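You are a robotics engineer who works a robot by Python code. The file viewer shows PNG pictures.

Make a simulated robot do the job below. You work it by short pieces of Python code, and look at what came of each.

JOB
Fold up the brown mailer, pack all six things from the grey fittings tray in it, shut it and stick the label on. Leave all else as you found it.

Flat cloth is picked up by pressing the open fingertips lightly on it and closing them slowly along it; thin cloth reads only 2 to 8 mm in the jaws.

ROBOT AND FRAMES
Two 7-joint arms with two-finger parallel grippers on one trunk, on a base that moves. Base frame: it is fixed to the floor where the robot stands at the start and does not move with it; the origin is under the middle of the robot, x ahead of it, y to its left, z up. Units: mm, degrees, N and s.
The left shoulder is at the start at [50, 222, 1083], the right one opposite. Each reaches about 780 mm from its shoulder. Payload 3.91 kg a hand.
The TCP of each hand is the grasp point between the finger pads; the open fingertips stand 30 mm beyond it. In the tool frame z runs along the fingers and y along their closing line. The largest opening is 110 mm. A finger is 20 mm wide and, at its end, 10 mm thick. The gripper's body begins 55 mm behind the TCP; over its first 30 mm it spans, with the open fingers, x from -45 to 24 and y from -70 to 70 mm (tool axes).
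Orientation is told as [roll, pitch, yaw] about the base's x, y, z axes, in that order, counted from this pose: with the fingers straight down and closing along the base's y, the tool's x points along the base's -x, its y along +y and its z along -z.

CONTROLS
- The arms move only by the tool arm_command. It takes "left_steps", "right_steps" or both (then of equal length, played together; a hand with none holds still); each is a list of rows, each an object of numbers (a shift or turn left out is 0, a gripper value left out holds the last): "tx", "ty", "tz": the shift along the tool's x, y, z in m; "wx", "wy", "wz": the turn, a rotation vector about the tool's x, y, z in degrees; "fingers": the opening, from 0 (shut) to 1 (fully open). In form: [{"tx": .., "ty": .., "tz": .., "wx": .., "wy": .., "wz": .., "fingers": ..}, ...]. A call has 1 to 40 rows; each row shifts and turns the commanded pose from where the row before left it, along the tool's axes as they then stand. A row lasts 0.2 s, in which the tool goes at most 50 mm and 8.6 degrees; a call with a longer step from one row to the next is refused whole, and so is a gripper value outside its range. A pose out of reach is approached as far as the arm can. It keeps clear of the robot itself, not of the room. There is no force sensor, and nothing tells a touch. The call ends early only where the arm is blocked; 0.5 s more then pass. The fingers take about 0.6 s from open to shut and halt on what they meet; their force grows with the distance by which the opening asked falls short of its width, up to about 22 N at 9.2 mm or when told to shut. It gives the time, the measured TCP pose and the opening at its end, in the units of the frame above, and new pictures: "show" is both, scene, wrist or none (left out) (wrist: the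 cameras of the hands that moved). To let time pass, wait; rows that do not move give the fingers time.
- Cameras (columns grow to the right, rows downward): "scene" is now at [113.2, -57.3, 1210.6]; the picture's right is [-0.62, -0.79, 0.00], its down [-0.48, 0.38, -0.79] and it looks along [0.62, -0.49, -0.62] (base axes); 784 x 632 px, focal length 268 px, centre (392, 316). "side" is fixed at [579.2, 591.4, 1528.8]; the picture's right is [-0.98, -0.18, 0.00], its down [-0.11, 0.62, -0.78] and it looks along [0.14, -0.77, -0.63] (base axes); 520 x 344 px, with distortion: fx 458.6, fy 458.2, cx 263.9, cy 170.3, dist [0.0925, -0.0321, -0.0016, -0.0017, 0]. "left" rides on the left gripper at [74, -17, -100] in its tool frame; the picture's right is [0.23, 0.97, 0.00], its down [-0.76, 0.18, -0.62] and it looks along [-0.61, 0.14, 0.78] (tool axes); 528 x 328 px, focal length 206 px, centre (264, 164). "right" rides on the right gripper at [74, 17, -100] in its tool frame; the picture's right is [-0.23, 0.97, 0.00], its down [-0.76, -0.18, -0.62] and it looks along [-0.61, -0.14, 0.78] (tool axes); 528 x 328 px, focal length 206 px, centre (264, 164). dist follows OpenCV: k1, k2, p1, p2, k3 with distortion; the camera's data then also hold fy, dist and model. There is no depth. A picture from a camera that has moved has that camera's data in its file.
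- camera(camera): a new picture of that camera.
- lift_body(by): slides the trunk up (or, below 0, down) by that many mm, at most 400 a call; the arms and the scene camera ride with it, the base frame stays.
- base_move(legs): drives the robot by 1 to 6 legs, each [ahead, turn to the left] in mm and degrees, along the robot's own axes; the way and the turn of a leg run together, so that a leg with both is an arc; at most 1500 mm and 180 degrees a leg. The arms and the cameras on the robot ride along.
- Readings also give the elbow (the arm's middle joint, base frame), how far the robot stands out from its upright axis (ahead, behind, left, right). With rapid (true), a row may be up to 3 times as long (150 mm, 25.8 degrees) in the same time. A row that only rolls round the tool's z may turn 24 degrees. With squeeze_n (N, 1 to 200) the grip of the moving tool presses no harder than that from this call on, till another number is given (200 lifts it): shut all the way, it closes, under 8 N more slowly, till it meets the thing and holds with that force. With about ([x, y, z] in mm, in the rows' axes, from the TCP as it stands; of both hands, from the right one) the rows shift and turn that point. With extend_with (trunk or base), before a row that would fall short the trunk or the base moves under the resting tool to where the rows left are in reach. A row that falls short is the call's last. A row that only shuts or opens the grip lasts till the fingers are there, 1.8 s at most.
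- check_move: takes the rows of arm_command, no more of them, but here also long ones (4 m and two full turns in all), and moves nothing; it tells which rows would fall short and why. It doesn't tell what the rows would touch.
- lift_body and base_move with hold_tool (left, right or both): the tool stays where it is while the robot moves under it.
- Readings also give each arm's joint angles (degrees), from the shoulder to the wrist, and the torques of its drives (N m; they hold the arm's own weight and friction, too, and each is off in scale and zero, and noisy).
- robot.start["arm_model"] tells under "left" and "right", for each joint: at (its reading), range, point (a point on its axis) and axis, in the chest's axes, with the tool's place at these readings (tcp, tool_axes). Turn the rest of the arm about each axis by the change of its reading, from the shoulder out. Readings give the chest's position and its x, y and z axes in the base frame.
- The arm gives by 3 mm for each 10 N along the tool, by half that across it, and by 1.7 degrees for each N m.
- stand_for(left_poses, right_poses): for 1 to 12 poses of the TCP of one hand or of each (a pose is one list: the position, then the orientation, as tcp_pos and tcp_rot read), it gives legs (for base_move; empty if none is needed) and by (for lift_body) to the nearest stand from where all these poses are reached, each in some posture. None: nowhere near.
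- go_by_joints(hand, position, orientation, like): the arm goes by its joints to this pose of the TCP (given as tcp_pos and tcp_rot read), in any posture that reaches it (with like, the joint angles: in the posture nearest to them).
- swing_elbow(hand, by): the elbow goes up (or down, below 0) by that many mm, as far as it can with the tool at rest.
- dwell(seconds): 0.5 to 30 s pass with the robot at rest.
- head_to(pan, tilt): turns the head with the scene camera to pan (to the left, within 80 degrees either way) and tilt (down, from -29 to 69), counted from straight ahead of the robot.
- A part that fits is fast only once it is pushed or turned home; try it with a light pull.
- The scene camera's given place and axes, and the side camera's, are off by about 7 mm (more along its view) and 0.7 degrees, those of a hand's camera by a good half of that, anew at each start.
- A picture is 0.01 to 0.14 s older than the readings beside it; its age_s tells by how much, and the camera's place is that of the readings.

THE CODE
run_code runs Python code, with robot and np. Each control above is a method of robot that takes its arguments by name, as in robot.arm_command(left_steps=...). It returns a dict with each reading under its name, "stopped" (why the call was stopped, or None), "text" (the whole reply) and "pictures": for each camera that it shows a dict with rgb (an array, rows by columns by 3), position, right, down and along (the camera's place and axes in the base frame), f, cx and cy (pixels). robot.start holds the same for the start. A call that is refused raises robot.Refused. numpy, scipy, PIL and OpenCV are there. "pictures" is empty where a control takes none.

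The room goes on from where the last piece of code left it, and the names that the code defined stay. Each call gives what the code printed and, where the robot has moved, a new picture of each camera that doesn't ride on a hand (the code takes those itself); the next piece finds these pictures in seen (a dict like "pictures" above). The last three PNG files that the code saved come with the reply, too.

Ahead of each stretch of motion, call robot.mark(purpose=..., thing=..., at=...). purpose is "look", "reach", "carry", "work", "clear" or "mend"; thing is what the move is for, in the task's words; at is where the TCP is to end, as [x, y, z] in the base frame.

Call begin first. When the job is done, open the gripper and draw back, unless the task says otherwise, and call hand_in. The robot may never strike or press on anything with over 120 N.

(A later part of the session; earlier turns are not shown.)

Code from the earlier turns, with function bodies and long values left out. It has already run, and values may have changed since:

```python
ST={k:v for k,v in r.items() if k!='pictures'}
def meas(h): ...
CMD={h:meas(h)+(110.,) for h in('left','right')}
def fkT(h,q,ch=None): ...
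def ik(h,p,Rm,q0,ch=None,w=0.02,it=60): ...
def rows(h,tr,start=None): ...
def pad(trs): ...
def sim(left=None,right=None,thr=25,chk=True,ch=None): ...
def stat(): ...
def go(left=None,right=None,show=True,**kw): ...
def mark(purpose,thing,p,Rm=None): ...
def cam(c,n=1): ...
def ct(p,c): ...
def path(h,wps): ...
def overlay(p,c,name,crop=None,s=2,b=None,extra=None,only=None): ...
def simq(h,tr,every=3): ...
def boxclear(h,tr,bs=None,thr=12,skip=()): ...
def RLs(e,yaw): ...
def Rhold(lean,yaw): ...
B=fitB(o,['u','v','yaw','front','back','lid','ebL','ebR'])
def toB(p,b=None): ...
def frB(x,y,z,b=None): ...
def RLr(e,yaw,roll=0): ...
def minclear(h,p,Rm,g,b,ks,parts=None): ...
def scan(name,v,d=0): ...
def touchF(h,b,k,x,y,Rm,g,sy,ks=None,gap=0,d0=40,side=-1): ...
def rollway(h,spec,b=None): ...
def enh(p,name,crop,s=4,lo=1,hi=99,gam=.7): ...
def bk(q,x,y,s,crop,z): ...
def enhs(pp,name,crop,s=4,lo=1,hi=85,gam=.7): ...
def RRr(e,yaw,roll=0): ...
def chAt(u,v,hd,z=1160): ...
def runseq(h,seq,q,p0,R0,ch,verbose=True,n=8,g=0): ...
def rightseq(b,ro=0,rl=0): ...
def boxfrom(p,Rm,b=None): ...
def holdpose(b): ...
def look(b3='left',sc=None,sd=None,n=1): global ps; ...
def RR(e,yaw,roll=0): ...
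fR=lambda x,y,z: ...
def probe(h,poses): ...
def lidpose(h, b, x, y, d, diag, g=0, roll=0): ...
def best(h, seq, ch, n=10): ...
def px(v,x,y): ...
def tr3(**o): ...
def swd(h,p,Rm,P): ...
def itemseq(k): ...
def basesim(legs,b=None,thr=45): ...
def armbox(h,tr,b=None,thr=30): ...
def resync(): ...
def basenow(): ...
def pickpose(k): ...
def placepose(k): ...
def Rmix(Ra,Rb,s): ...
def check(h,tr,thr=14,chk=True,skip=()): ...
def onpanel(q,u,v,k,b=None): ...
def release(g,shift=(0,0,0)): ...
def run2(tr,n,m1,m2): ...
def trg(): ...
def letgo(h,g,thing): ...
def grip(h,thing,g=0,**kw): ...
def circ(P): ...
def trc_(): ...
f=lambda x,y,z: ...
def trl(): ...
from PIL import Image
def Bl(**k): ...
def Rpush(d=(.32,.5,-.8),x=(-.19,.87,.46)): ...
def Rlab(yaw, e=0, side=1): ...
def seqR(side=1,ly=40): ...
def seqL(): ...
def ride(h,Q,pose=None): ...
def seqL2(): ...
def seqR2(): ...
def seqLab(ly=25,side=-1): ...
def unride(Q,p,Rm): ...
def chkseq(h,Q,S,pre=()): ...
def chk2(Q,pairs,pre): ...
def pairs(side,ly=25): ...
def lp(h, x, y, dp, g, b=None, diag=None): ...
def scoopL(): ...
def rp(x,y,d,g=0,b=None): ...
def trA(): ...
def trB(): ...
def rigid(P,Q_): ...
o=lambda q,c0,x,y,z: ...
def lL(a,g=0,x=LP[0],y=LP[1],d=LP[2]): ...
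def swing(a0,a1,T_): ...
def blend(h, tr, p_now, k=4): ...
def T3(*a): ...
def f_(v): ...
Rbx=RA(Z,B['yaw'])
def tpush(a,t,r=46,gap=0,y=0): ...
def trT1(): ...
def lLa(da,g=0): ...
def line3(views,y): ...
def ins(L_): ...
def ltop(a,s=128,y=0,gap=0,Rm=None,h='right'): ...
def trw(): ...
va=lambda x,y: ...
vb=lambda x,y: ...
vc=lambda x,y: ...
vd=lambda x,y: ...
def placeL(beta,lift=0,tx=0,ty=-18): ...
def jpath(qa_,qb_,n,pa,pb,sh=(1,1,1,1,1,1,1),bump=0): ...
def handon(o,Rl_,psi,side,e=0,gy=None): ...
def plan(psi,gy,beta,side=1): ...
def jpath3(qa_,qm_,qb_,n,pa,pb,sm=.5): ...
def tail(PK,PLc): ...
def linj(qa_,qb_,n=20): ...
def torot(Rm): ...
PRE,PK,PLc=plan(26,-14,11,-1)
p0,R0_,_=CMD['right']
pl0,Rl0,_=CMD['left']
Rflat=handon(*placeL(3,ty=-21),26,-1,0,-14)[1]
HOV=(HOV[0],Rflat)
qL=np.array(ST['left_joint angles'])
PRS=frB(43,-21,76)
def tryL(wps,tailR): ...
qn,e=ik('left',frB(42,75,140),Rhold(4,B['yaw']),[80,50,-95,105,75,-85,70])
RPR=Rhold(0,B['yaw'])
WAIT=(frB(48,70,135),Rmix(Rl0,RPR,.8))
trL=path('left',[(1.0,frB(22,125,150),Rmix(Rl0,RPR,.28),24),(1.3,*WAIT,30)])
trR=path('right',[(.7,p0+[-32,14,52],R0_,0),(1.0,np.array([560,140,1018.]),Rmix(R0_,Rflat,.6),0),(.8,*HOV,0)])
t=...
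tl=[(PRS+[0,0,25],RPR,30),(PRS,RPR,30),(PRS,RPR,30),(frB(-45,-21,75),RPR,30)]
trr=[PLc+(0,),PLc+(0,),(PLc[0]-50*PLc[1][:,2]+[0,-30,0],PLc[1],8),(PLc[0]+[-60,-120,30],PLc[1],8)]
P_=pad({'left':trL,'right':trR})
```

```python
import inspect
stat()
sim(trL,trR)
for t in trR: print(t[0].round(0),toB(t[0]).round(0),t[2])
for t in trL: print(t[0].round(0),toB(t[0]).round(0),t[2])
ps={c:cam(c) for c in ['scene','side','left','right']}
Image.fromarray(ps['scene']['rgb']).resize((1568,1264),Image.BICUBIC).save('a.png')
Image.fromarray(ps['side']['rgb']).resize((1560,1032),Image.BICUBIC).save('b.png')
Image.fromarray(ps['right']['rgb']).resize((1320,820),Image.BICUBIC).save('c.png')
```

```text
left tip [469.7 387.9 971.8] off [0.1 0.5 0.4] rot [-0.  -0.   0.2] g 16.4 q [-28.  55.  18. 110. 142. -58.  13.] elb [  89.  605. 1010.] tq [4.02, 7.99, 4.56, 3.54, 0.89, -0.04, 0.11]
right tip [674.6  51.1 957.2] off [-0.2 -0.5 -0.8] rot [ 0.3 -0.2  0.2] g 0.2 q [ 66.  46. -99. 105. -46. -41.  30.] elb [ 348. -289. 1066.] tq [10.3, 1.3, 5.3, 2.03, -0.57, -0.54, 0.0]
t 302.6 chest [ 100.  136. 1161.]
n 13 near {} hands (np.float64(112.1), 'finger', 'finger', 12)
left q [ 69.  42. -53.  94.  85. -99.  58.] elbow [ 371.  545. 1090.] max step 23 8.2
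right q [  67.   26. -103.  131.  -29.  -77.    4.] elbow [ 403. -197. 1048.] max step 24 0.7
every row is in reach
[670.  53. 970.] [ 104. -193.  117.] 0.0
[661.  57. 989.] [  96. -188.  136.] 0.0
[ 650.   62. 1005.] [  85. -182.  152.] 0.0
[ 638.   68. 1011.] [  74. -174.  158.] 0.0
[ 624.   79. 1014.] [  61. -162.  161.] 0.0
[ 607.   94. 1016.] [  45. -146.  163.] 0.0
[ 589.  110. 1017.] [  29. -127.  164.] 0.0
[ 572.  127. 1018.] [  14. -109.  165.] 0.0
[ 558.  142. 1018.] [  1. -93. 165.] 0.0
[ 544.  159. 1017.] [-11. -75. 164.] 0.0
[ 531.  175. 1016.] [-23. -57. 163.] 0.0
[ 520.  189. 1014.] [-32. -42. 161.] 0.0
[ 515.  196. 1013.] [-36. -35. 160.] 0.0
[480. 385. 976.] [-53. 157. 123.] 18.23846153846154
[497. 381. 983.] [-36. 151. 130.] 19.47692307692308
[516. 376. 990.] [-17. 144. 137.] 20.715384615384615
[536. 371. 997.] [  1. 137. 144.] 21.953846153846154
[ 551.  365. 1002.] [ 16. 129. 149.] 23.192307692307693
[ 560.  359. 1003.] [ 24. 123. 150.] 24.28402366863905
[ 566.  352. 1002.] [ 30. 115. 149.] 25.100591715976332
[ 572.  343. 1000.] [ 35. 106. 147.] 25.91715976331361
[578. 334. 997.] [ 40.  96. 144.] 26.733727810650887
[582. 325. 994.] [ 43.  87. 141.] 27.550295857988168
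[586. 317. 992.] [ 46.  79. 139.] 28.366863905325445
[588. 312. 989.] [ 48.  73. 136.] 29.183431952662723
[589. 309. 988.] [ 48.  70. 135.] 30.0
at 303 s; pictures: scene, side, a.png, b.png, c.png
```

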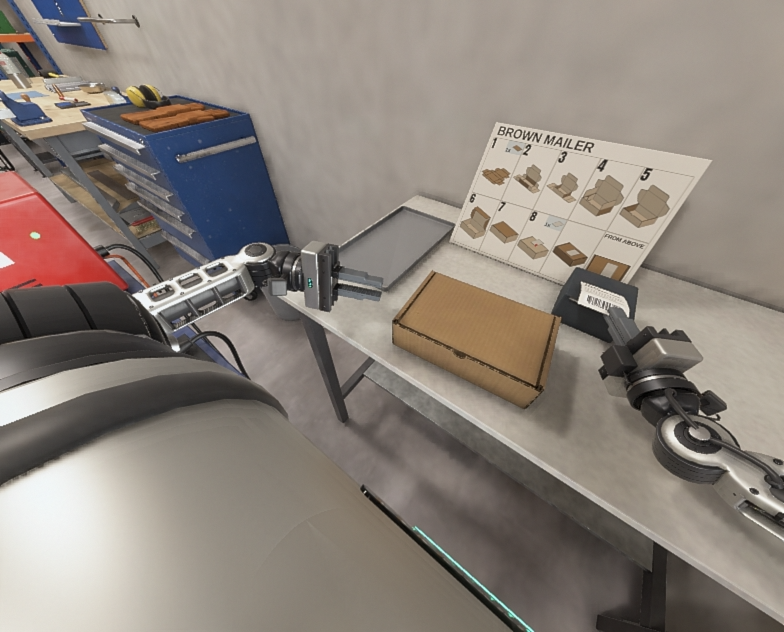

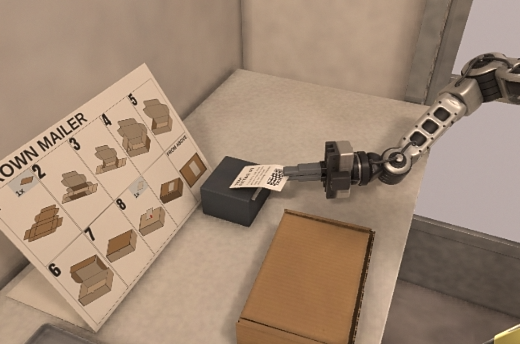

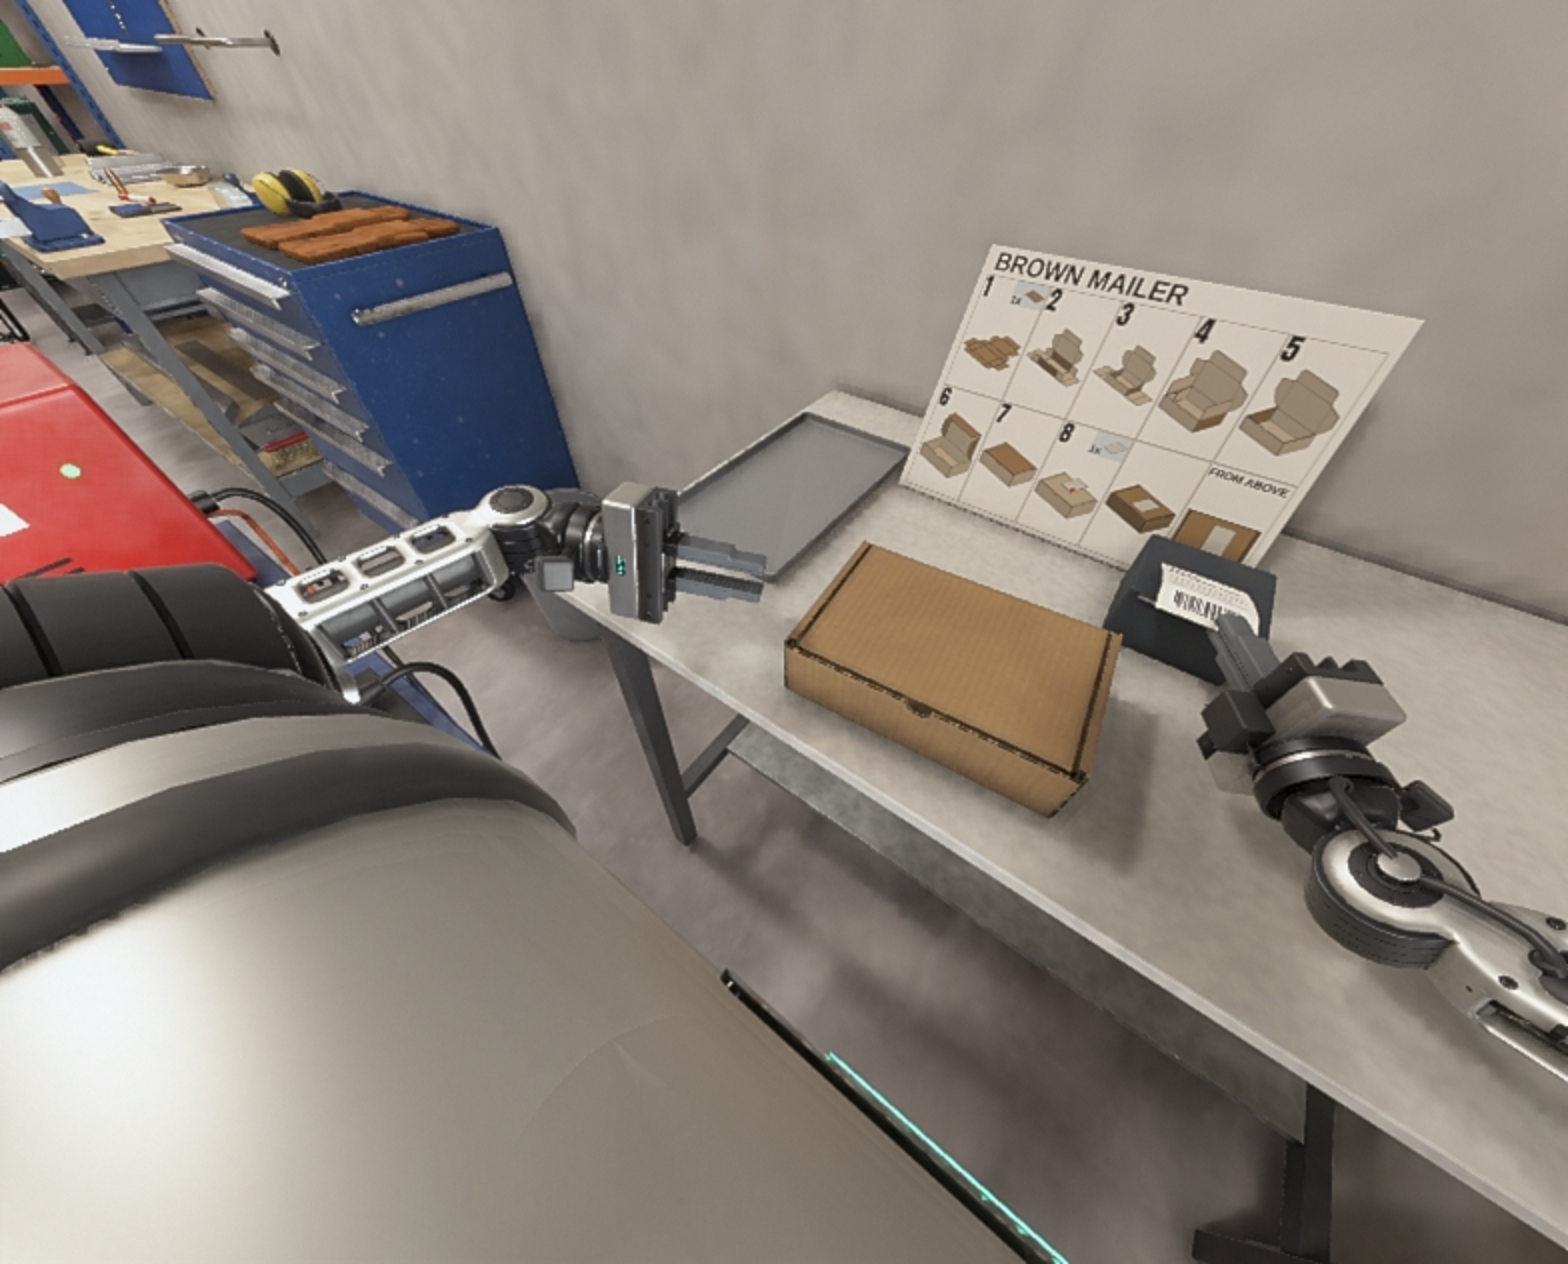

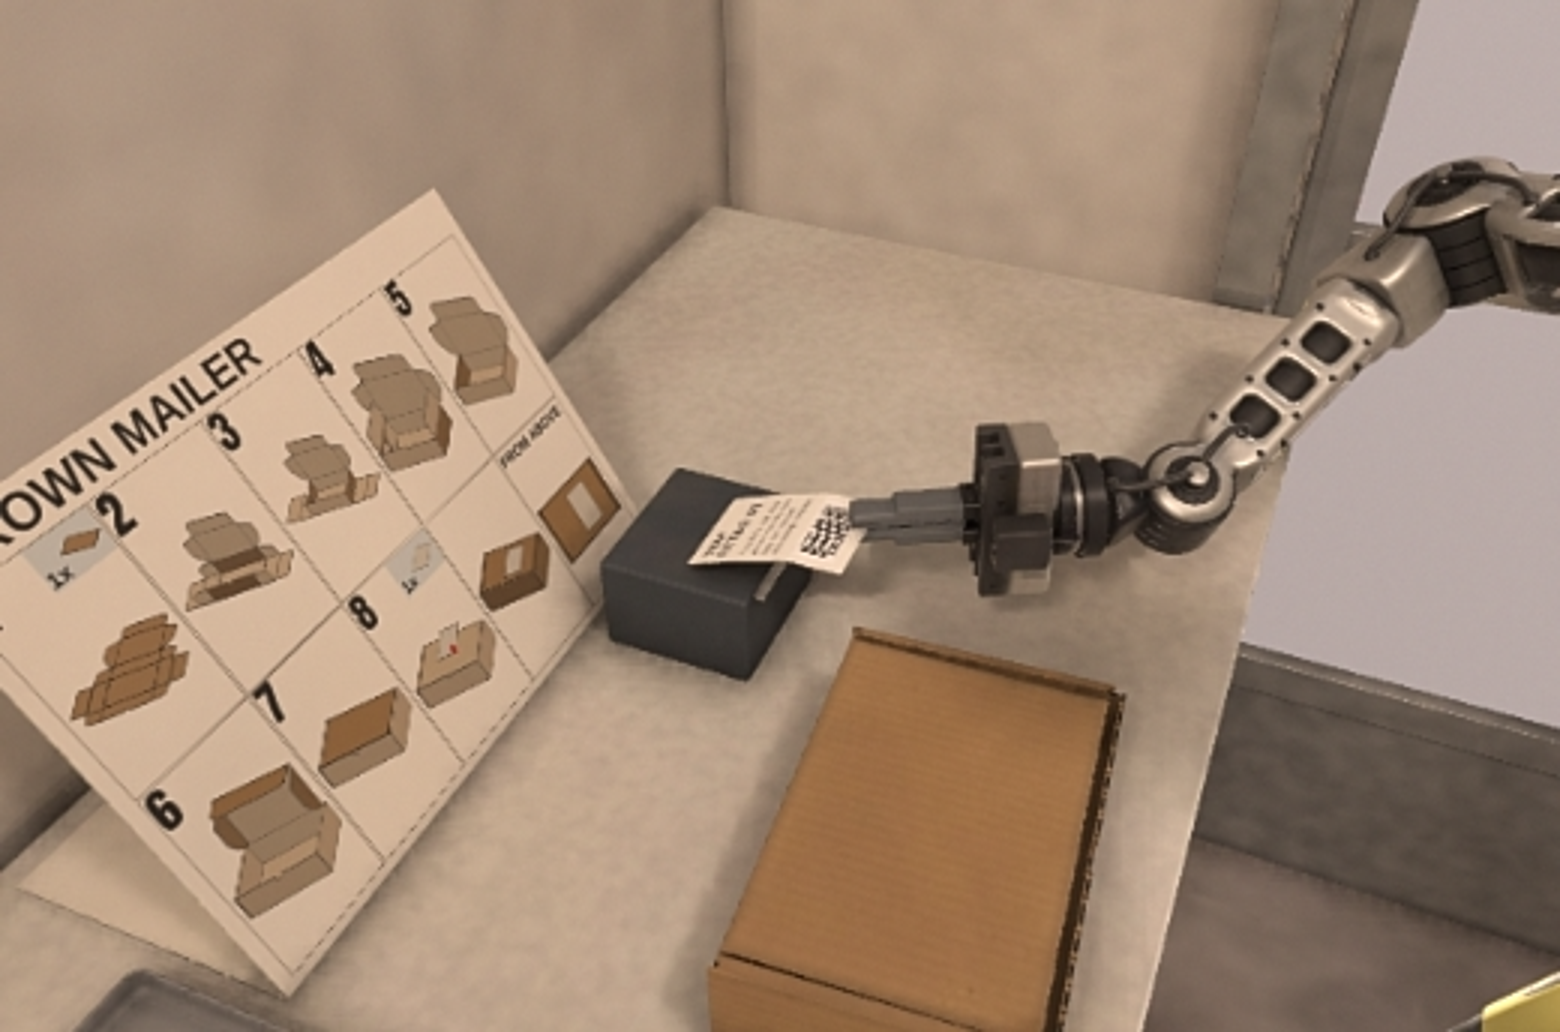

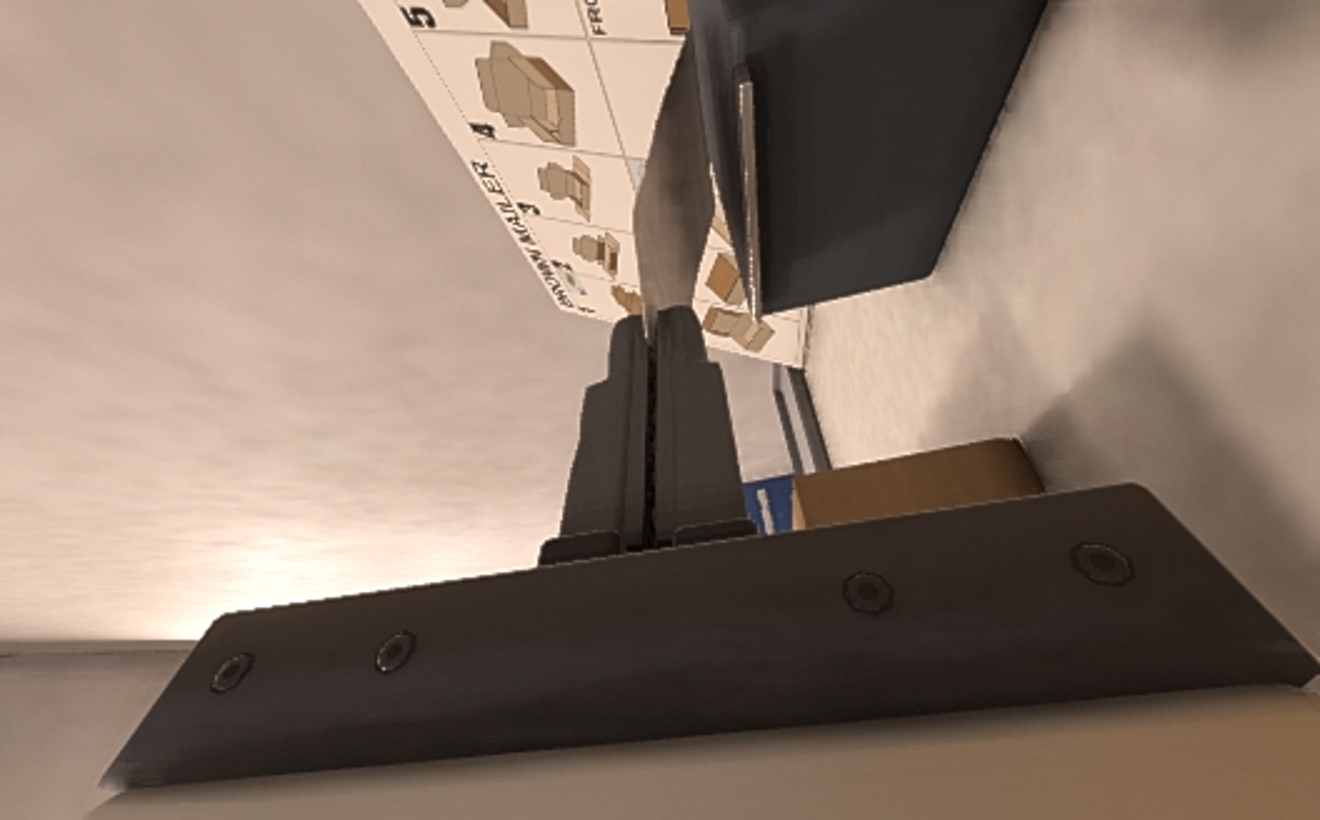

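```python
mark('carry','label',trR); go(trL,trR)
look('left',n=2)
Image.fromarray(ps['right']['rgb']).resize((1320,820),Image.BICUBIC).save('d.png')
look('left',n=2)
```

```text
left tip [586.4 310.3 988.8] off [-2.1  1.5  0.8] rot [-0.2  0.  -0. ] g 29.5 q [  68.   42.  -51.   95.   84. -100.   57.] elb [ 369.  542. 1085.] tq [13.13, 2.04, 5.1, 2.11, 0.3, 0.31, 0.05]
right tip [ 515.8  197.2 1011.5] off [ 0.6  1.2 -1.5] rot [-0.  -0.1 -0.1] g 0.2 q [  65.   25. -102.  130.  -30.  -76.    3.] elb [ 401. -195. 1044.] tq [9.16, -0.36, 4.35, 3.06, -0.88, 0.06, 0.03]
t 305.8 chest [ 100.  137. 1162.]
{'scene': (317, 155, 647, 455), 'side': (150, 64, 450, 344)}
{'scene': (317, 155, 647, 455), 'side': (150, 64, 450, 344)}
at 306 s; pictures: scene, side, a.png, b.png, c.png
```

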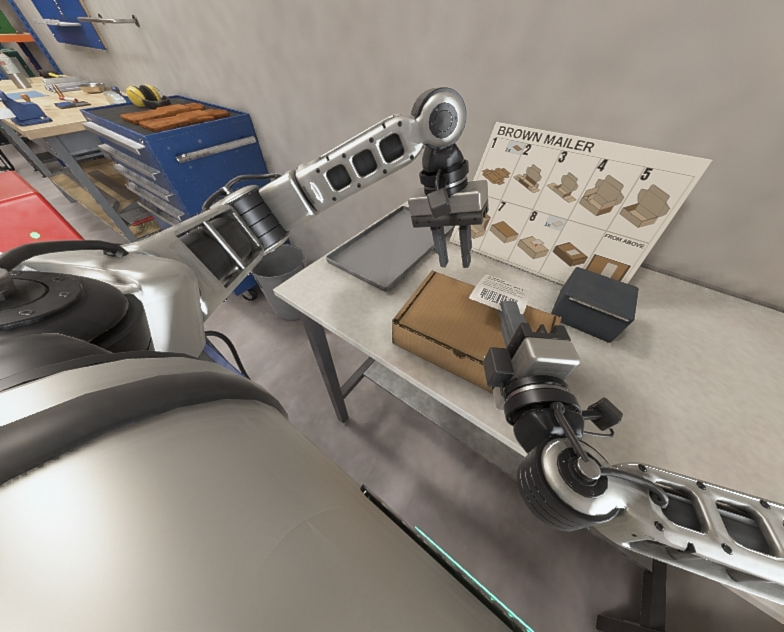

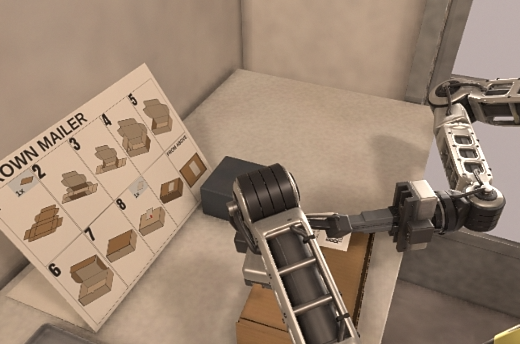

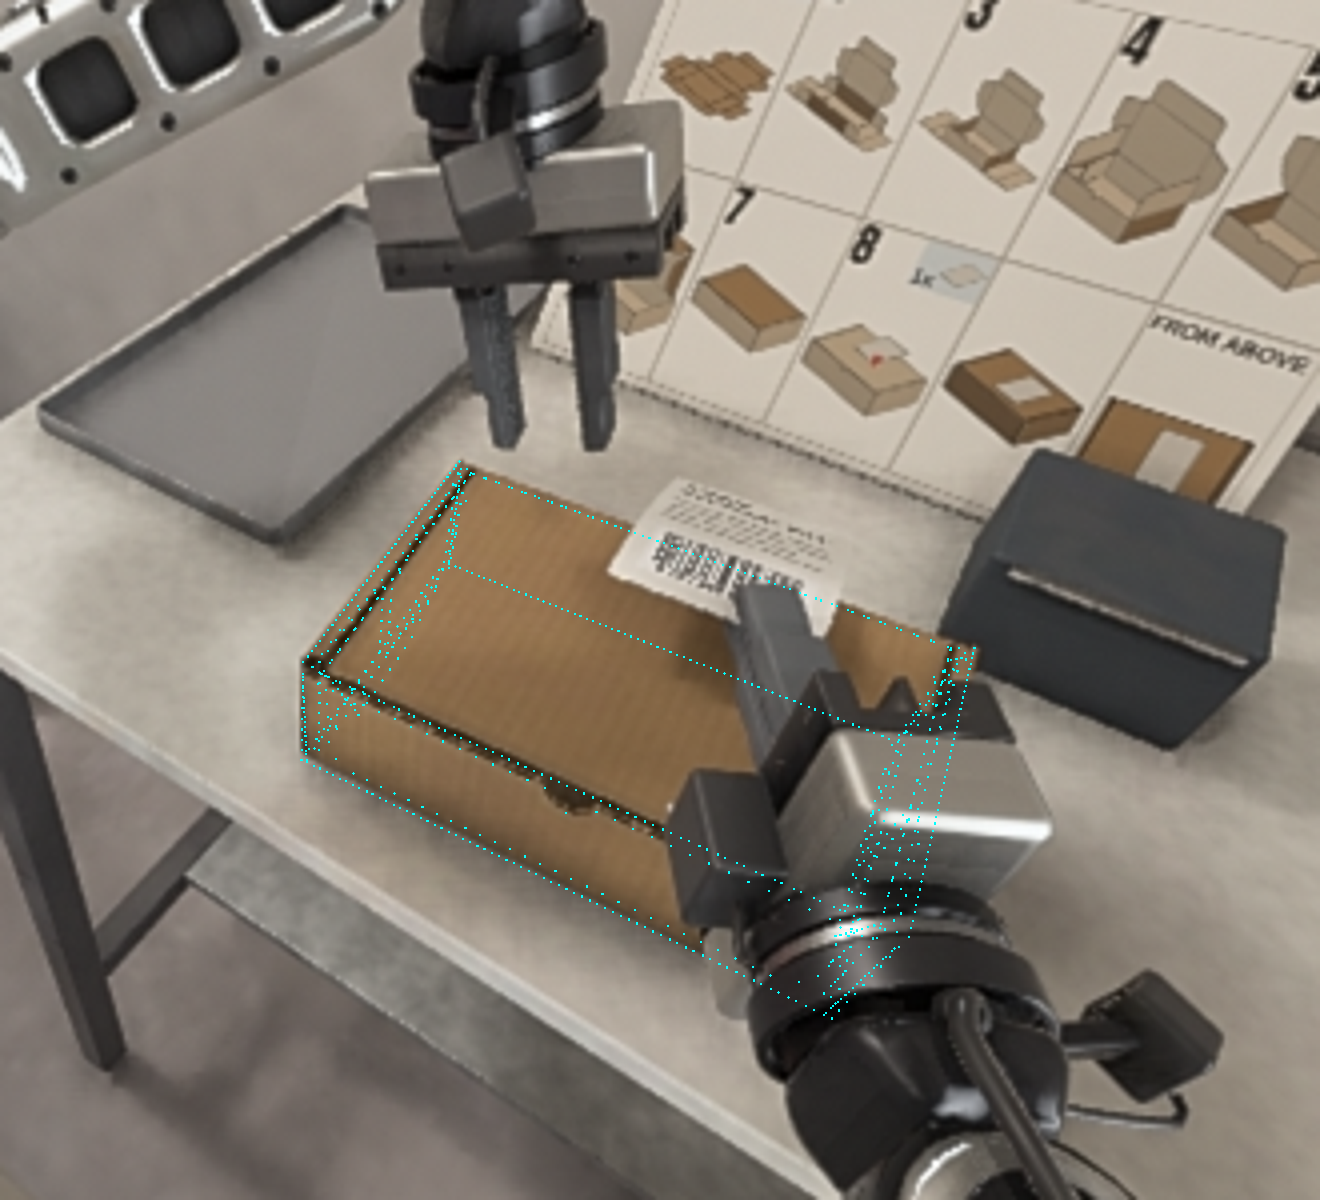

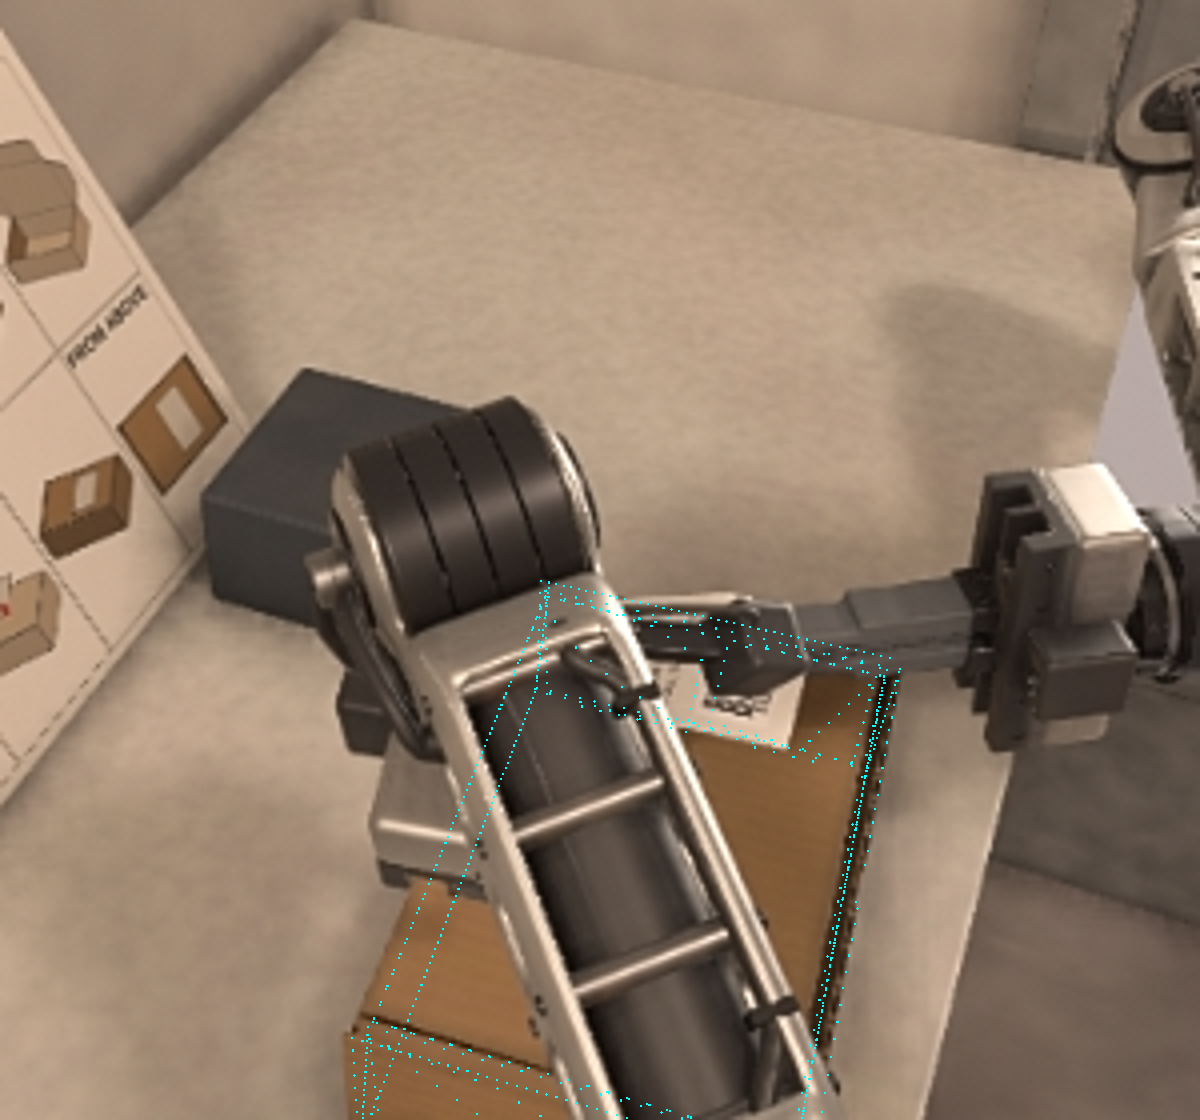

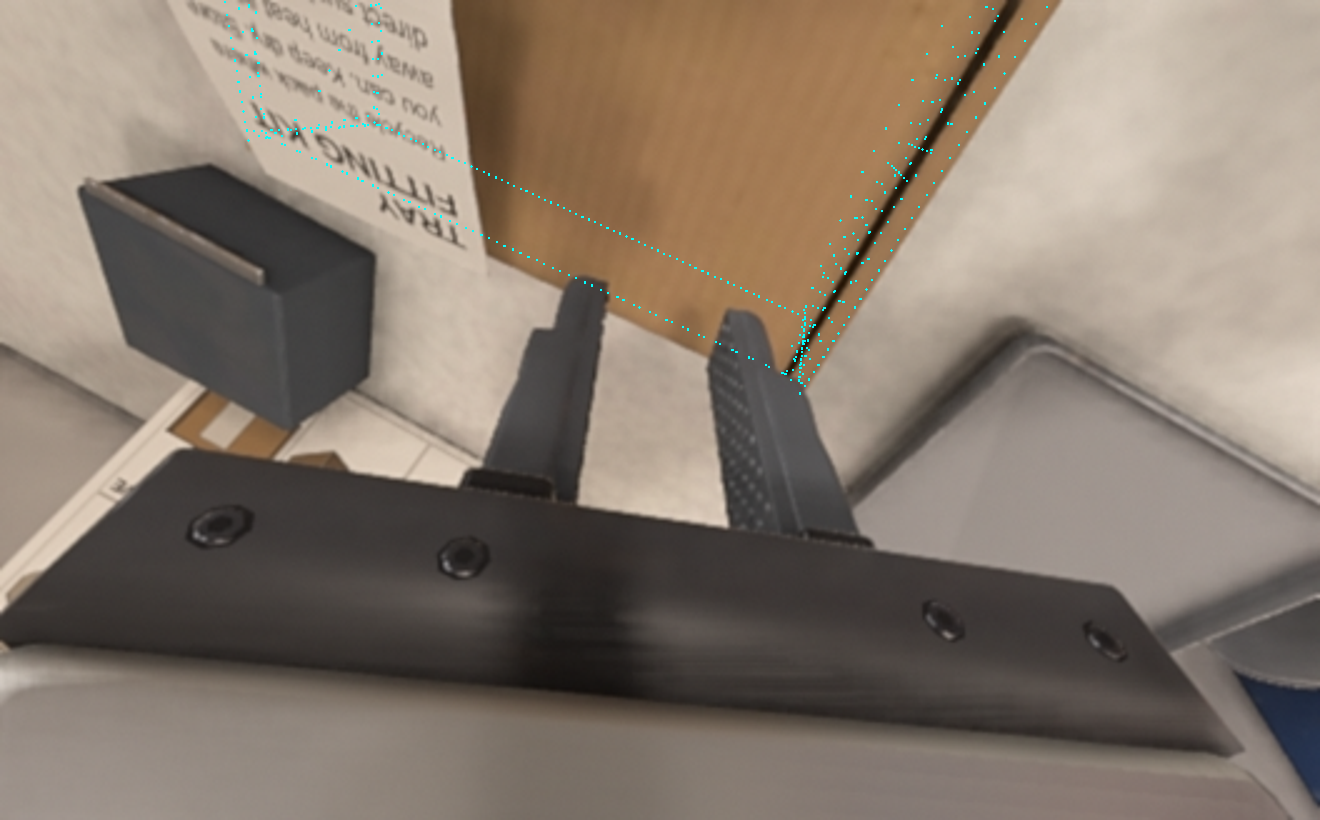

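```python
ps={c:cam(c,4) for c in ['scene','side','left','right']}
qs={c:ct(ps[c],c) for c in ps}
enh(ps['scene'],'a.png',(455,260,545,330),14,gam=1.6)
enh(ps['left'],'b.png',(50,0,250,130),7,gam=1.6)
Image.fromarray(ps['right']['rgb']).resize((1320,820),Image.BICUBIC).save('c.png')
X,e=T3((qs['scene'],4,(317,155),680,478),(qs['left'],2.5,(0,0),487,275));print(toB(X).round(1),e)
X,e=T3((qs['scene'],4,(317,155),845,548),(qs['left'],2.5,(0,0),267,177));print(toB(X).round(1),e)
X,e=T3((qs['scene'],4,(317,155),608,572),(qs['side'],4,(150,64),788,747));print(toB(X).round(1),e)
print(toB(meas('right')[0]),toB(meas('left')[0]))
```

```text
[ 59.5  15.9 126.9] [0.3, 0.3]
[ 58.3 -59.3 125.1] [3.6, 3.6]
[-51.7  17.8 160.7] [0.3, 0.3]
[-35.31 -33.86 158.54] [ 46.04  71.7  135.77]
at 306 s; pictures: a.png, b.png, c.png
```

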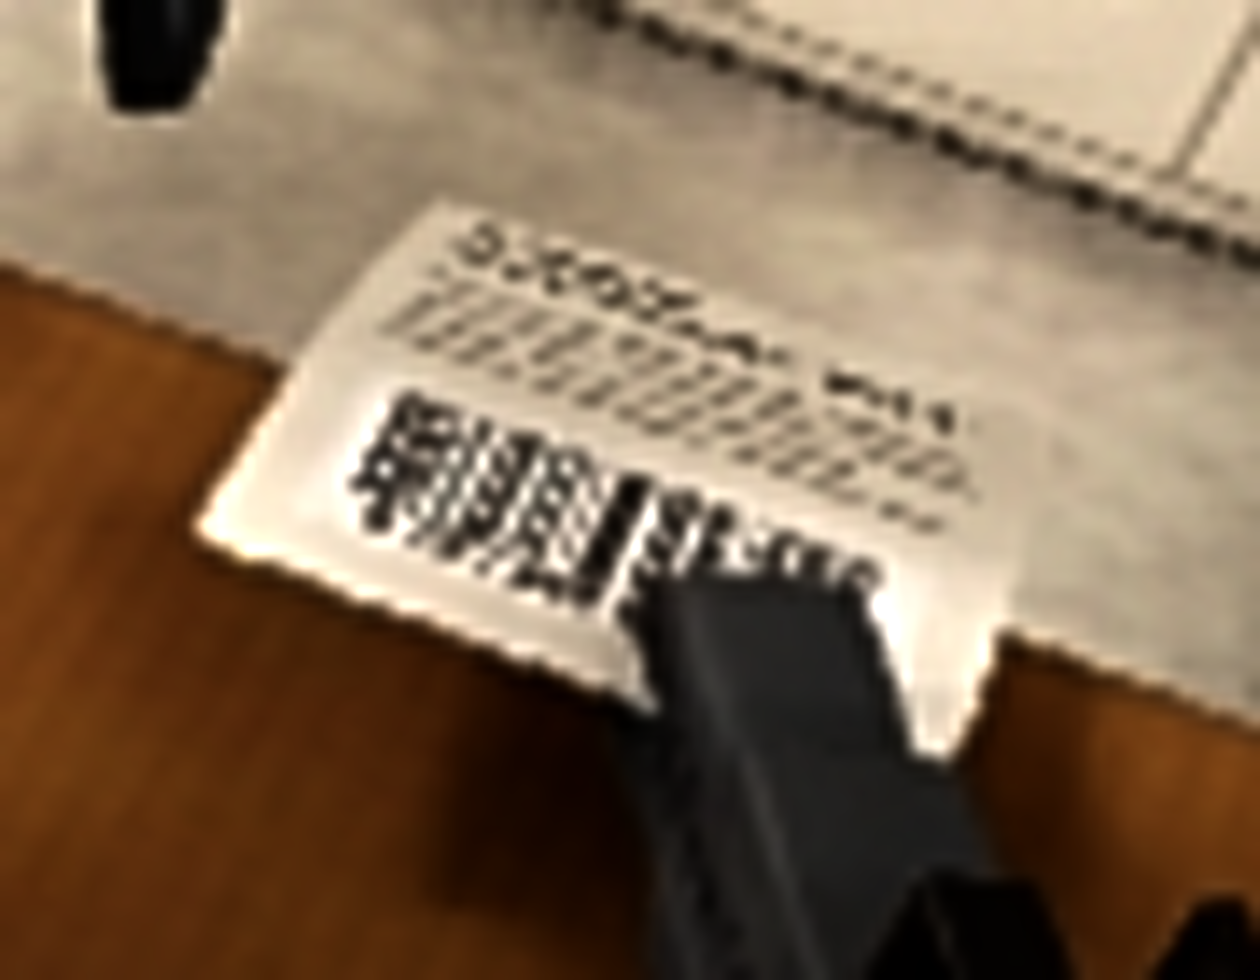

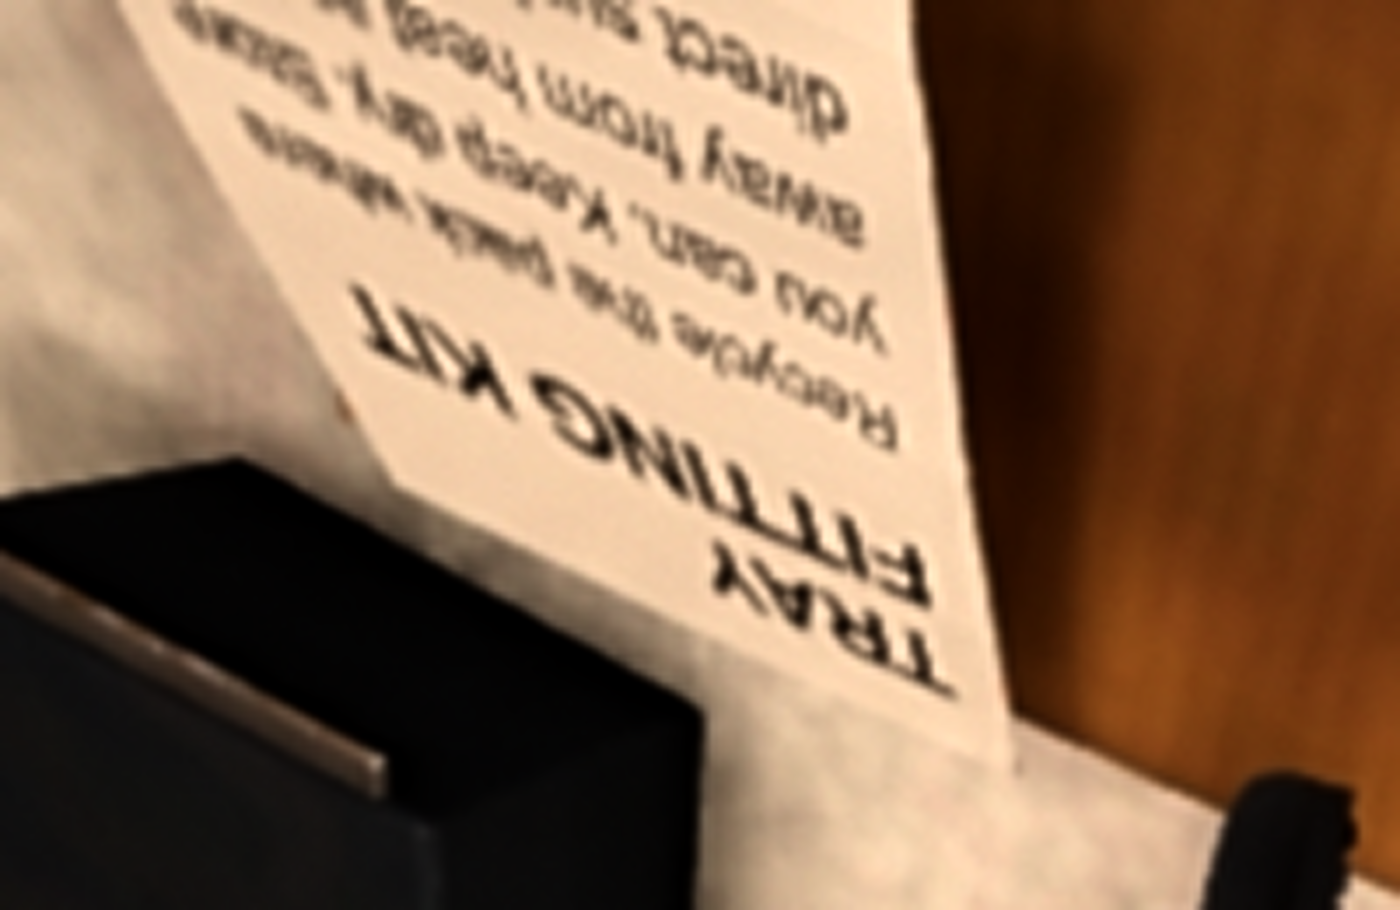

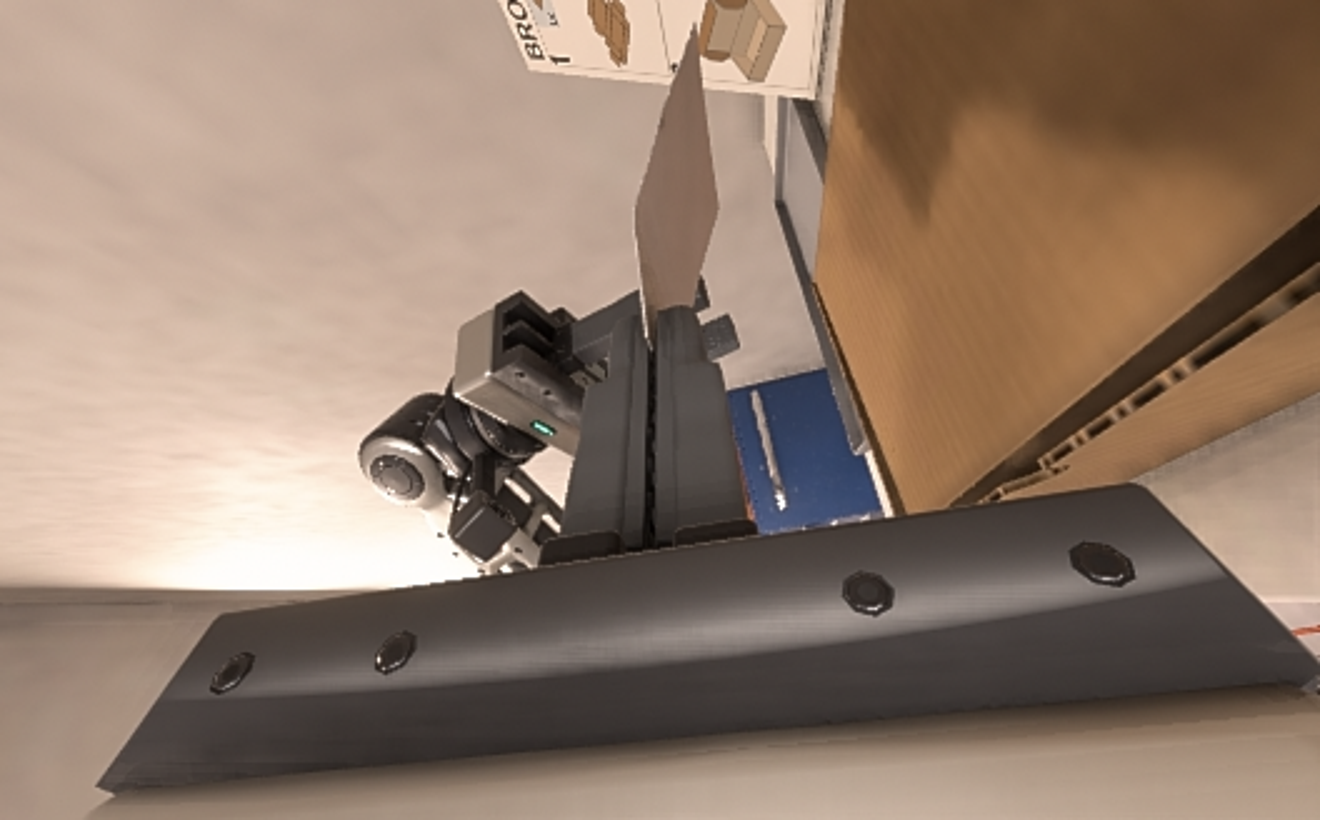

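```python
X,e=T3((qs['scene'],14,(455,260),1058,420),(qs['left'],7,(50,0),395,487));print(toB(X).round(1),e)
X,e=T3((qs['scene'],14,(455,260),438,197),(qs['left'],7,(50,0),1020,770));print(toB(X).round(1),e)
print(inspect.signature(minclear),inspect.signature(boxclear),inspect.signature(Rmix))
Rflat=HOV[1];Rpl=PLc[1]
RPR=Rhold(0,B['yaw'])
P1=frB(-38.5,-34.5,112);P2=frB(-43,-34.5,93)
trR=path('right',[(1.0,P1,Rmix(Rflat,Rpl,.2),0),(0.8,P2,Rpl,0)])
trL=path('left',[(1.0,frB(46,20,122),Rmix(CMD['left'][1],RPR,.65),30),(0.8,frB(45,-22,96),RPR,30)])
for t in trR: print(toB(t[0]).round(1))
for t in trL: print(toB(t[0]).round(1))
sim(trL,trR)
boxclear('right',trR,B,thr=14)
boxclear('left',trL,B,thr=25)
```

```text
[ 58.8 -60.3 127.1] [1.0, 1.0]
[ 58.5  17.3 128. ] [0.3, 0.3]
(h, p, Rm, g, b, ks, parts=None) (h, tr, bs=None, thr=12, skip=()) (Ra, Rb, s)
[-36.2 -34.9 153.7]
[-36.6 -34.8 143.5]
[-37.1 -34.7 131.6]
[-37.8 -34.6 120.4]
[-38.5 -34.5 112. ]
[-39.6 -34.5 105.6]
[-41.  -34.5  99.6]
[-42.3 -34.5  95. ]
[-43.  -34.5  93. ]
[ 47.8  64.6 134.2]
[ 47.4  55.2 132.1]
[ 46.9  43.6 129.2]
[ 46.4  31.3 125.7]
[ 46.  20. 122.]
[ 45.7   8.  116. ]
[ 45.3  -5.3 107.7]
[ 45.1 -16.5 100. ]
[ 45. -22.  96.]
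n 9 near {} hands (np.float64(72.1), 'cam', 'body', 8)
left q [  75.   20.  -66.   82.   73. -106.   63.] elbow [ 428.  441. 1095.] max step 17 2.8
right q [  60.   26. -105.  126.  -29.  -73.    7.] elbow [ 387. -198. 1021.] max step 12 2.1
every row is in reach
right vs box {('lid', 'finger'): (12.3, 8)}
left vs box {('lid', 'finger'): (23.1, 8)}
at 306 s; pictures: scene, side
```

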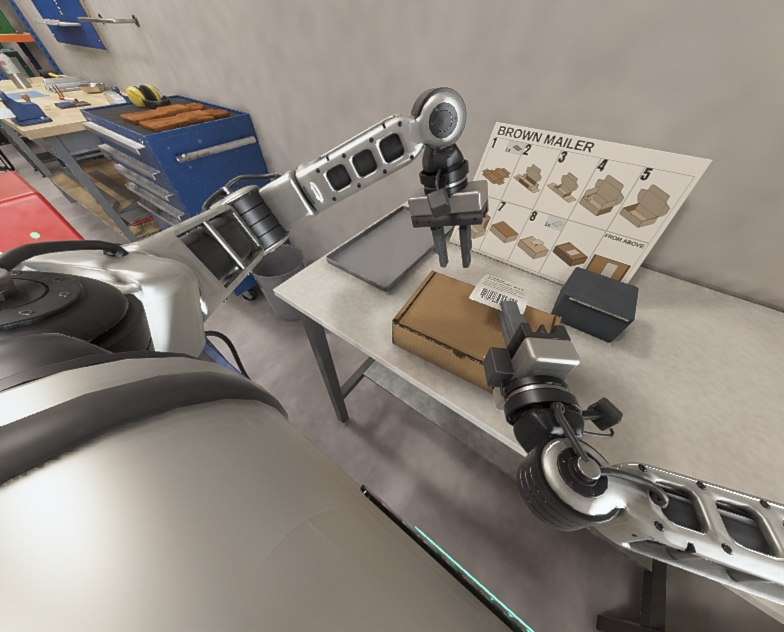

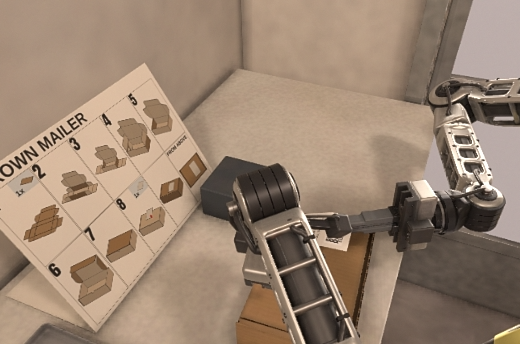

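```python
mark('carry','label',trR); go(trL,trR)
ps={c:cam(c,3) for c in ['scene','side','left','right']}
qs={c:ct(ps[c],c) for c in ps}
tg=np.array([frB(x,y,75.5) for x in(-58.5,58.5) for y in(-59.8,17.8)])
overlay(ps['scene'],'scene','a.png',(400,230,580,400),7,extra=tg,only=['lid'])
overlay(ps['left'],'left','b.png',None,2.5,extra=tg,only=['lid'])
overlay(ps['right'],'right','c.png',(130,0,430,230),4.5,extra=tg,only=['lid'])
print(toB(meas('right')[0]),toB(meas('left')[0]))
```

```text
left tip [594.1 216.4 948.4] off [-0.5 -0.6 -0.6] rot [ 0.2 -0.2  0.3] g 29.5 q [  79.   21.  -73.   83.   78. -102.   65.] elb [ 431.  448. 1114.] tq [15.75, 0.43, 4.98, 1.58, 0.05, -0.11, 0.05]
right tip [508.2 194.8 947.3] off [-0.  -1.   1.3] rot [-0.   0.1 -0.2] g 0.2 q [  60.   26. -105.  126.  -29.  -74.    7.] elb [ 386. -198. 1021.] tq [9.21, -1.09, 4.19, 3.4, -0.85, -0.06, -0.01]
t 308.1 chest [ 100.  135. 1161.]
[-43.11 -35.51  94.31] [ 44.45 -22.5   95.4 ]
at 308 s; pictures: scene, side, a.png, b.png, c.png
```

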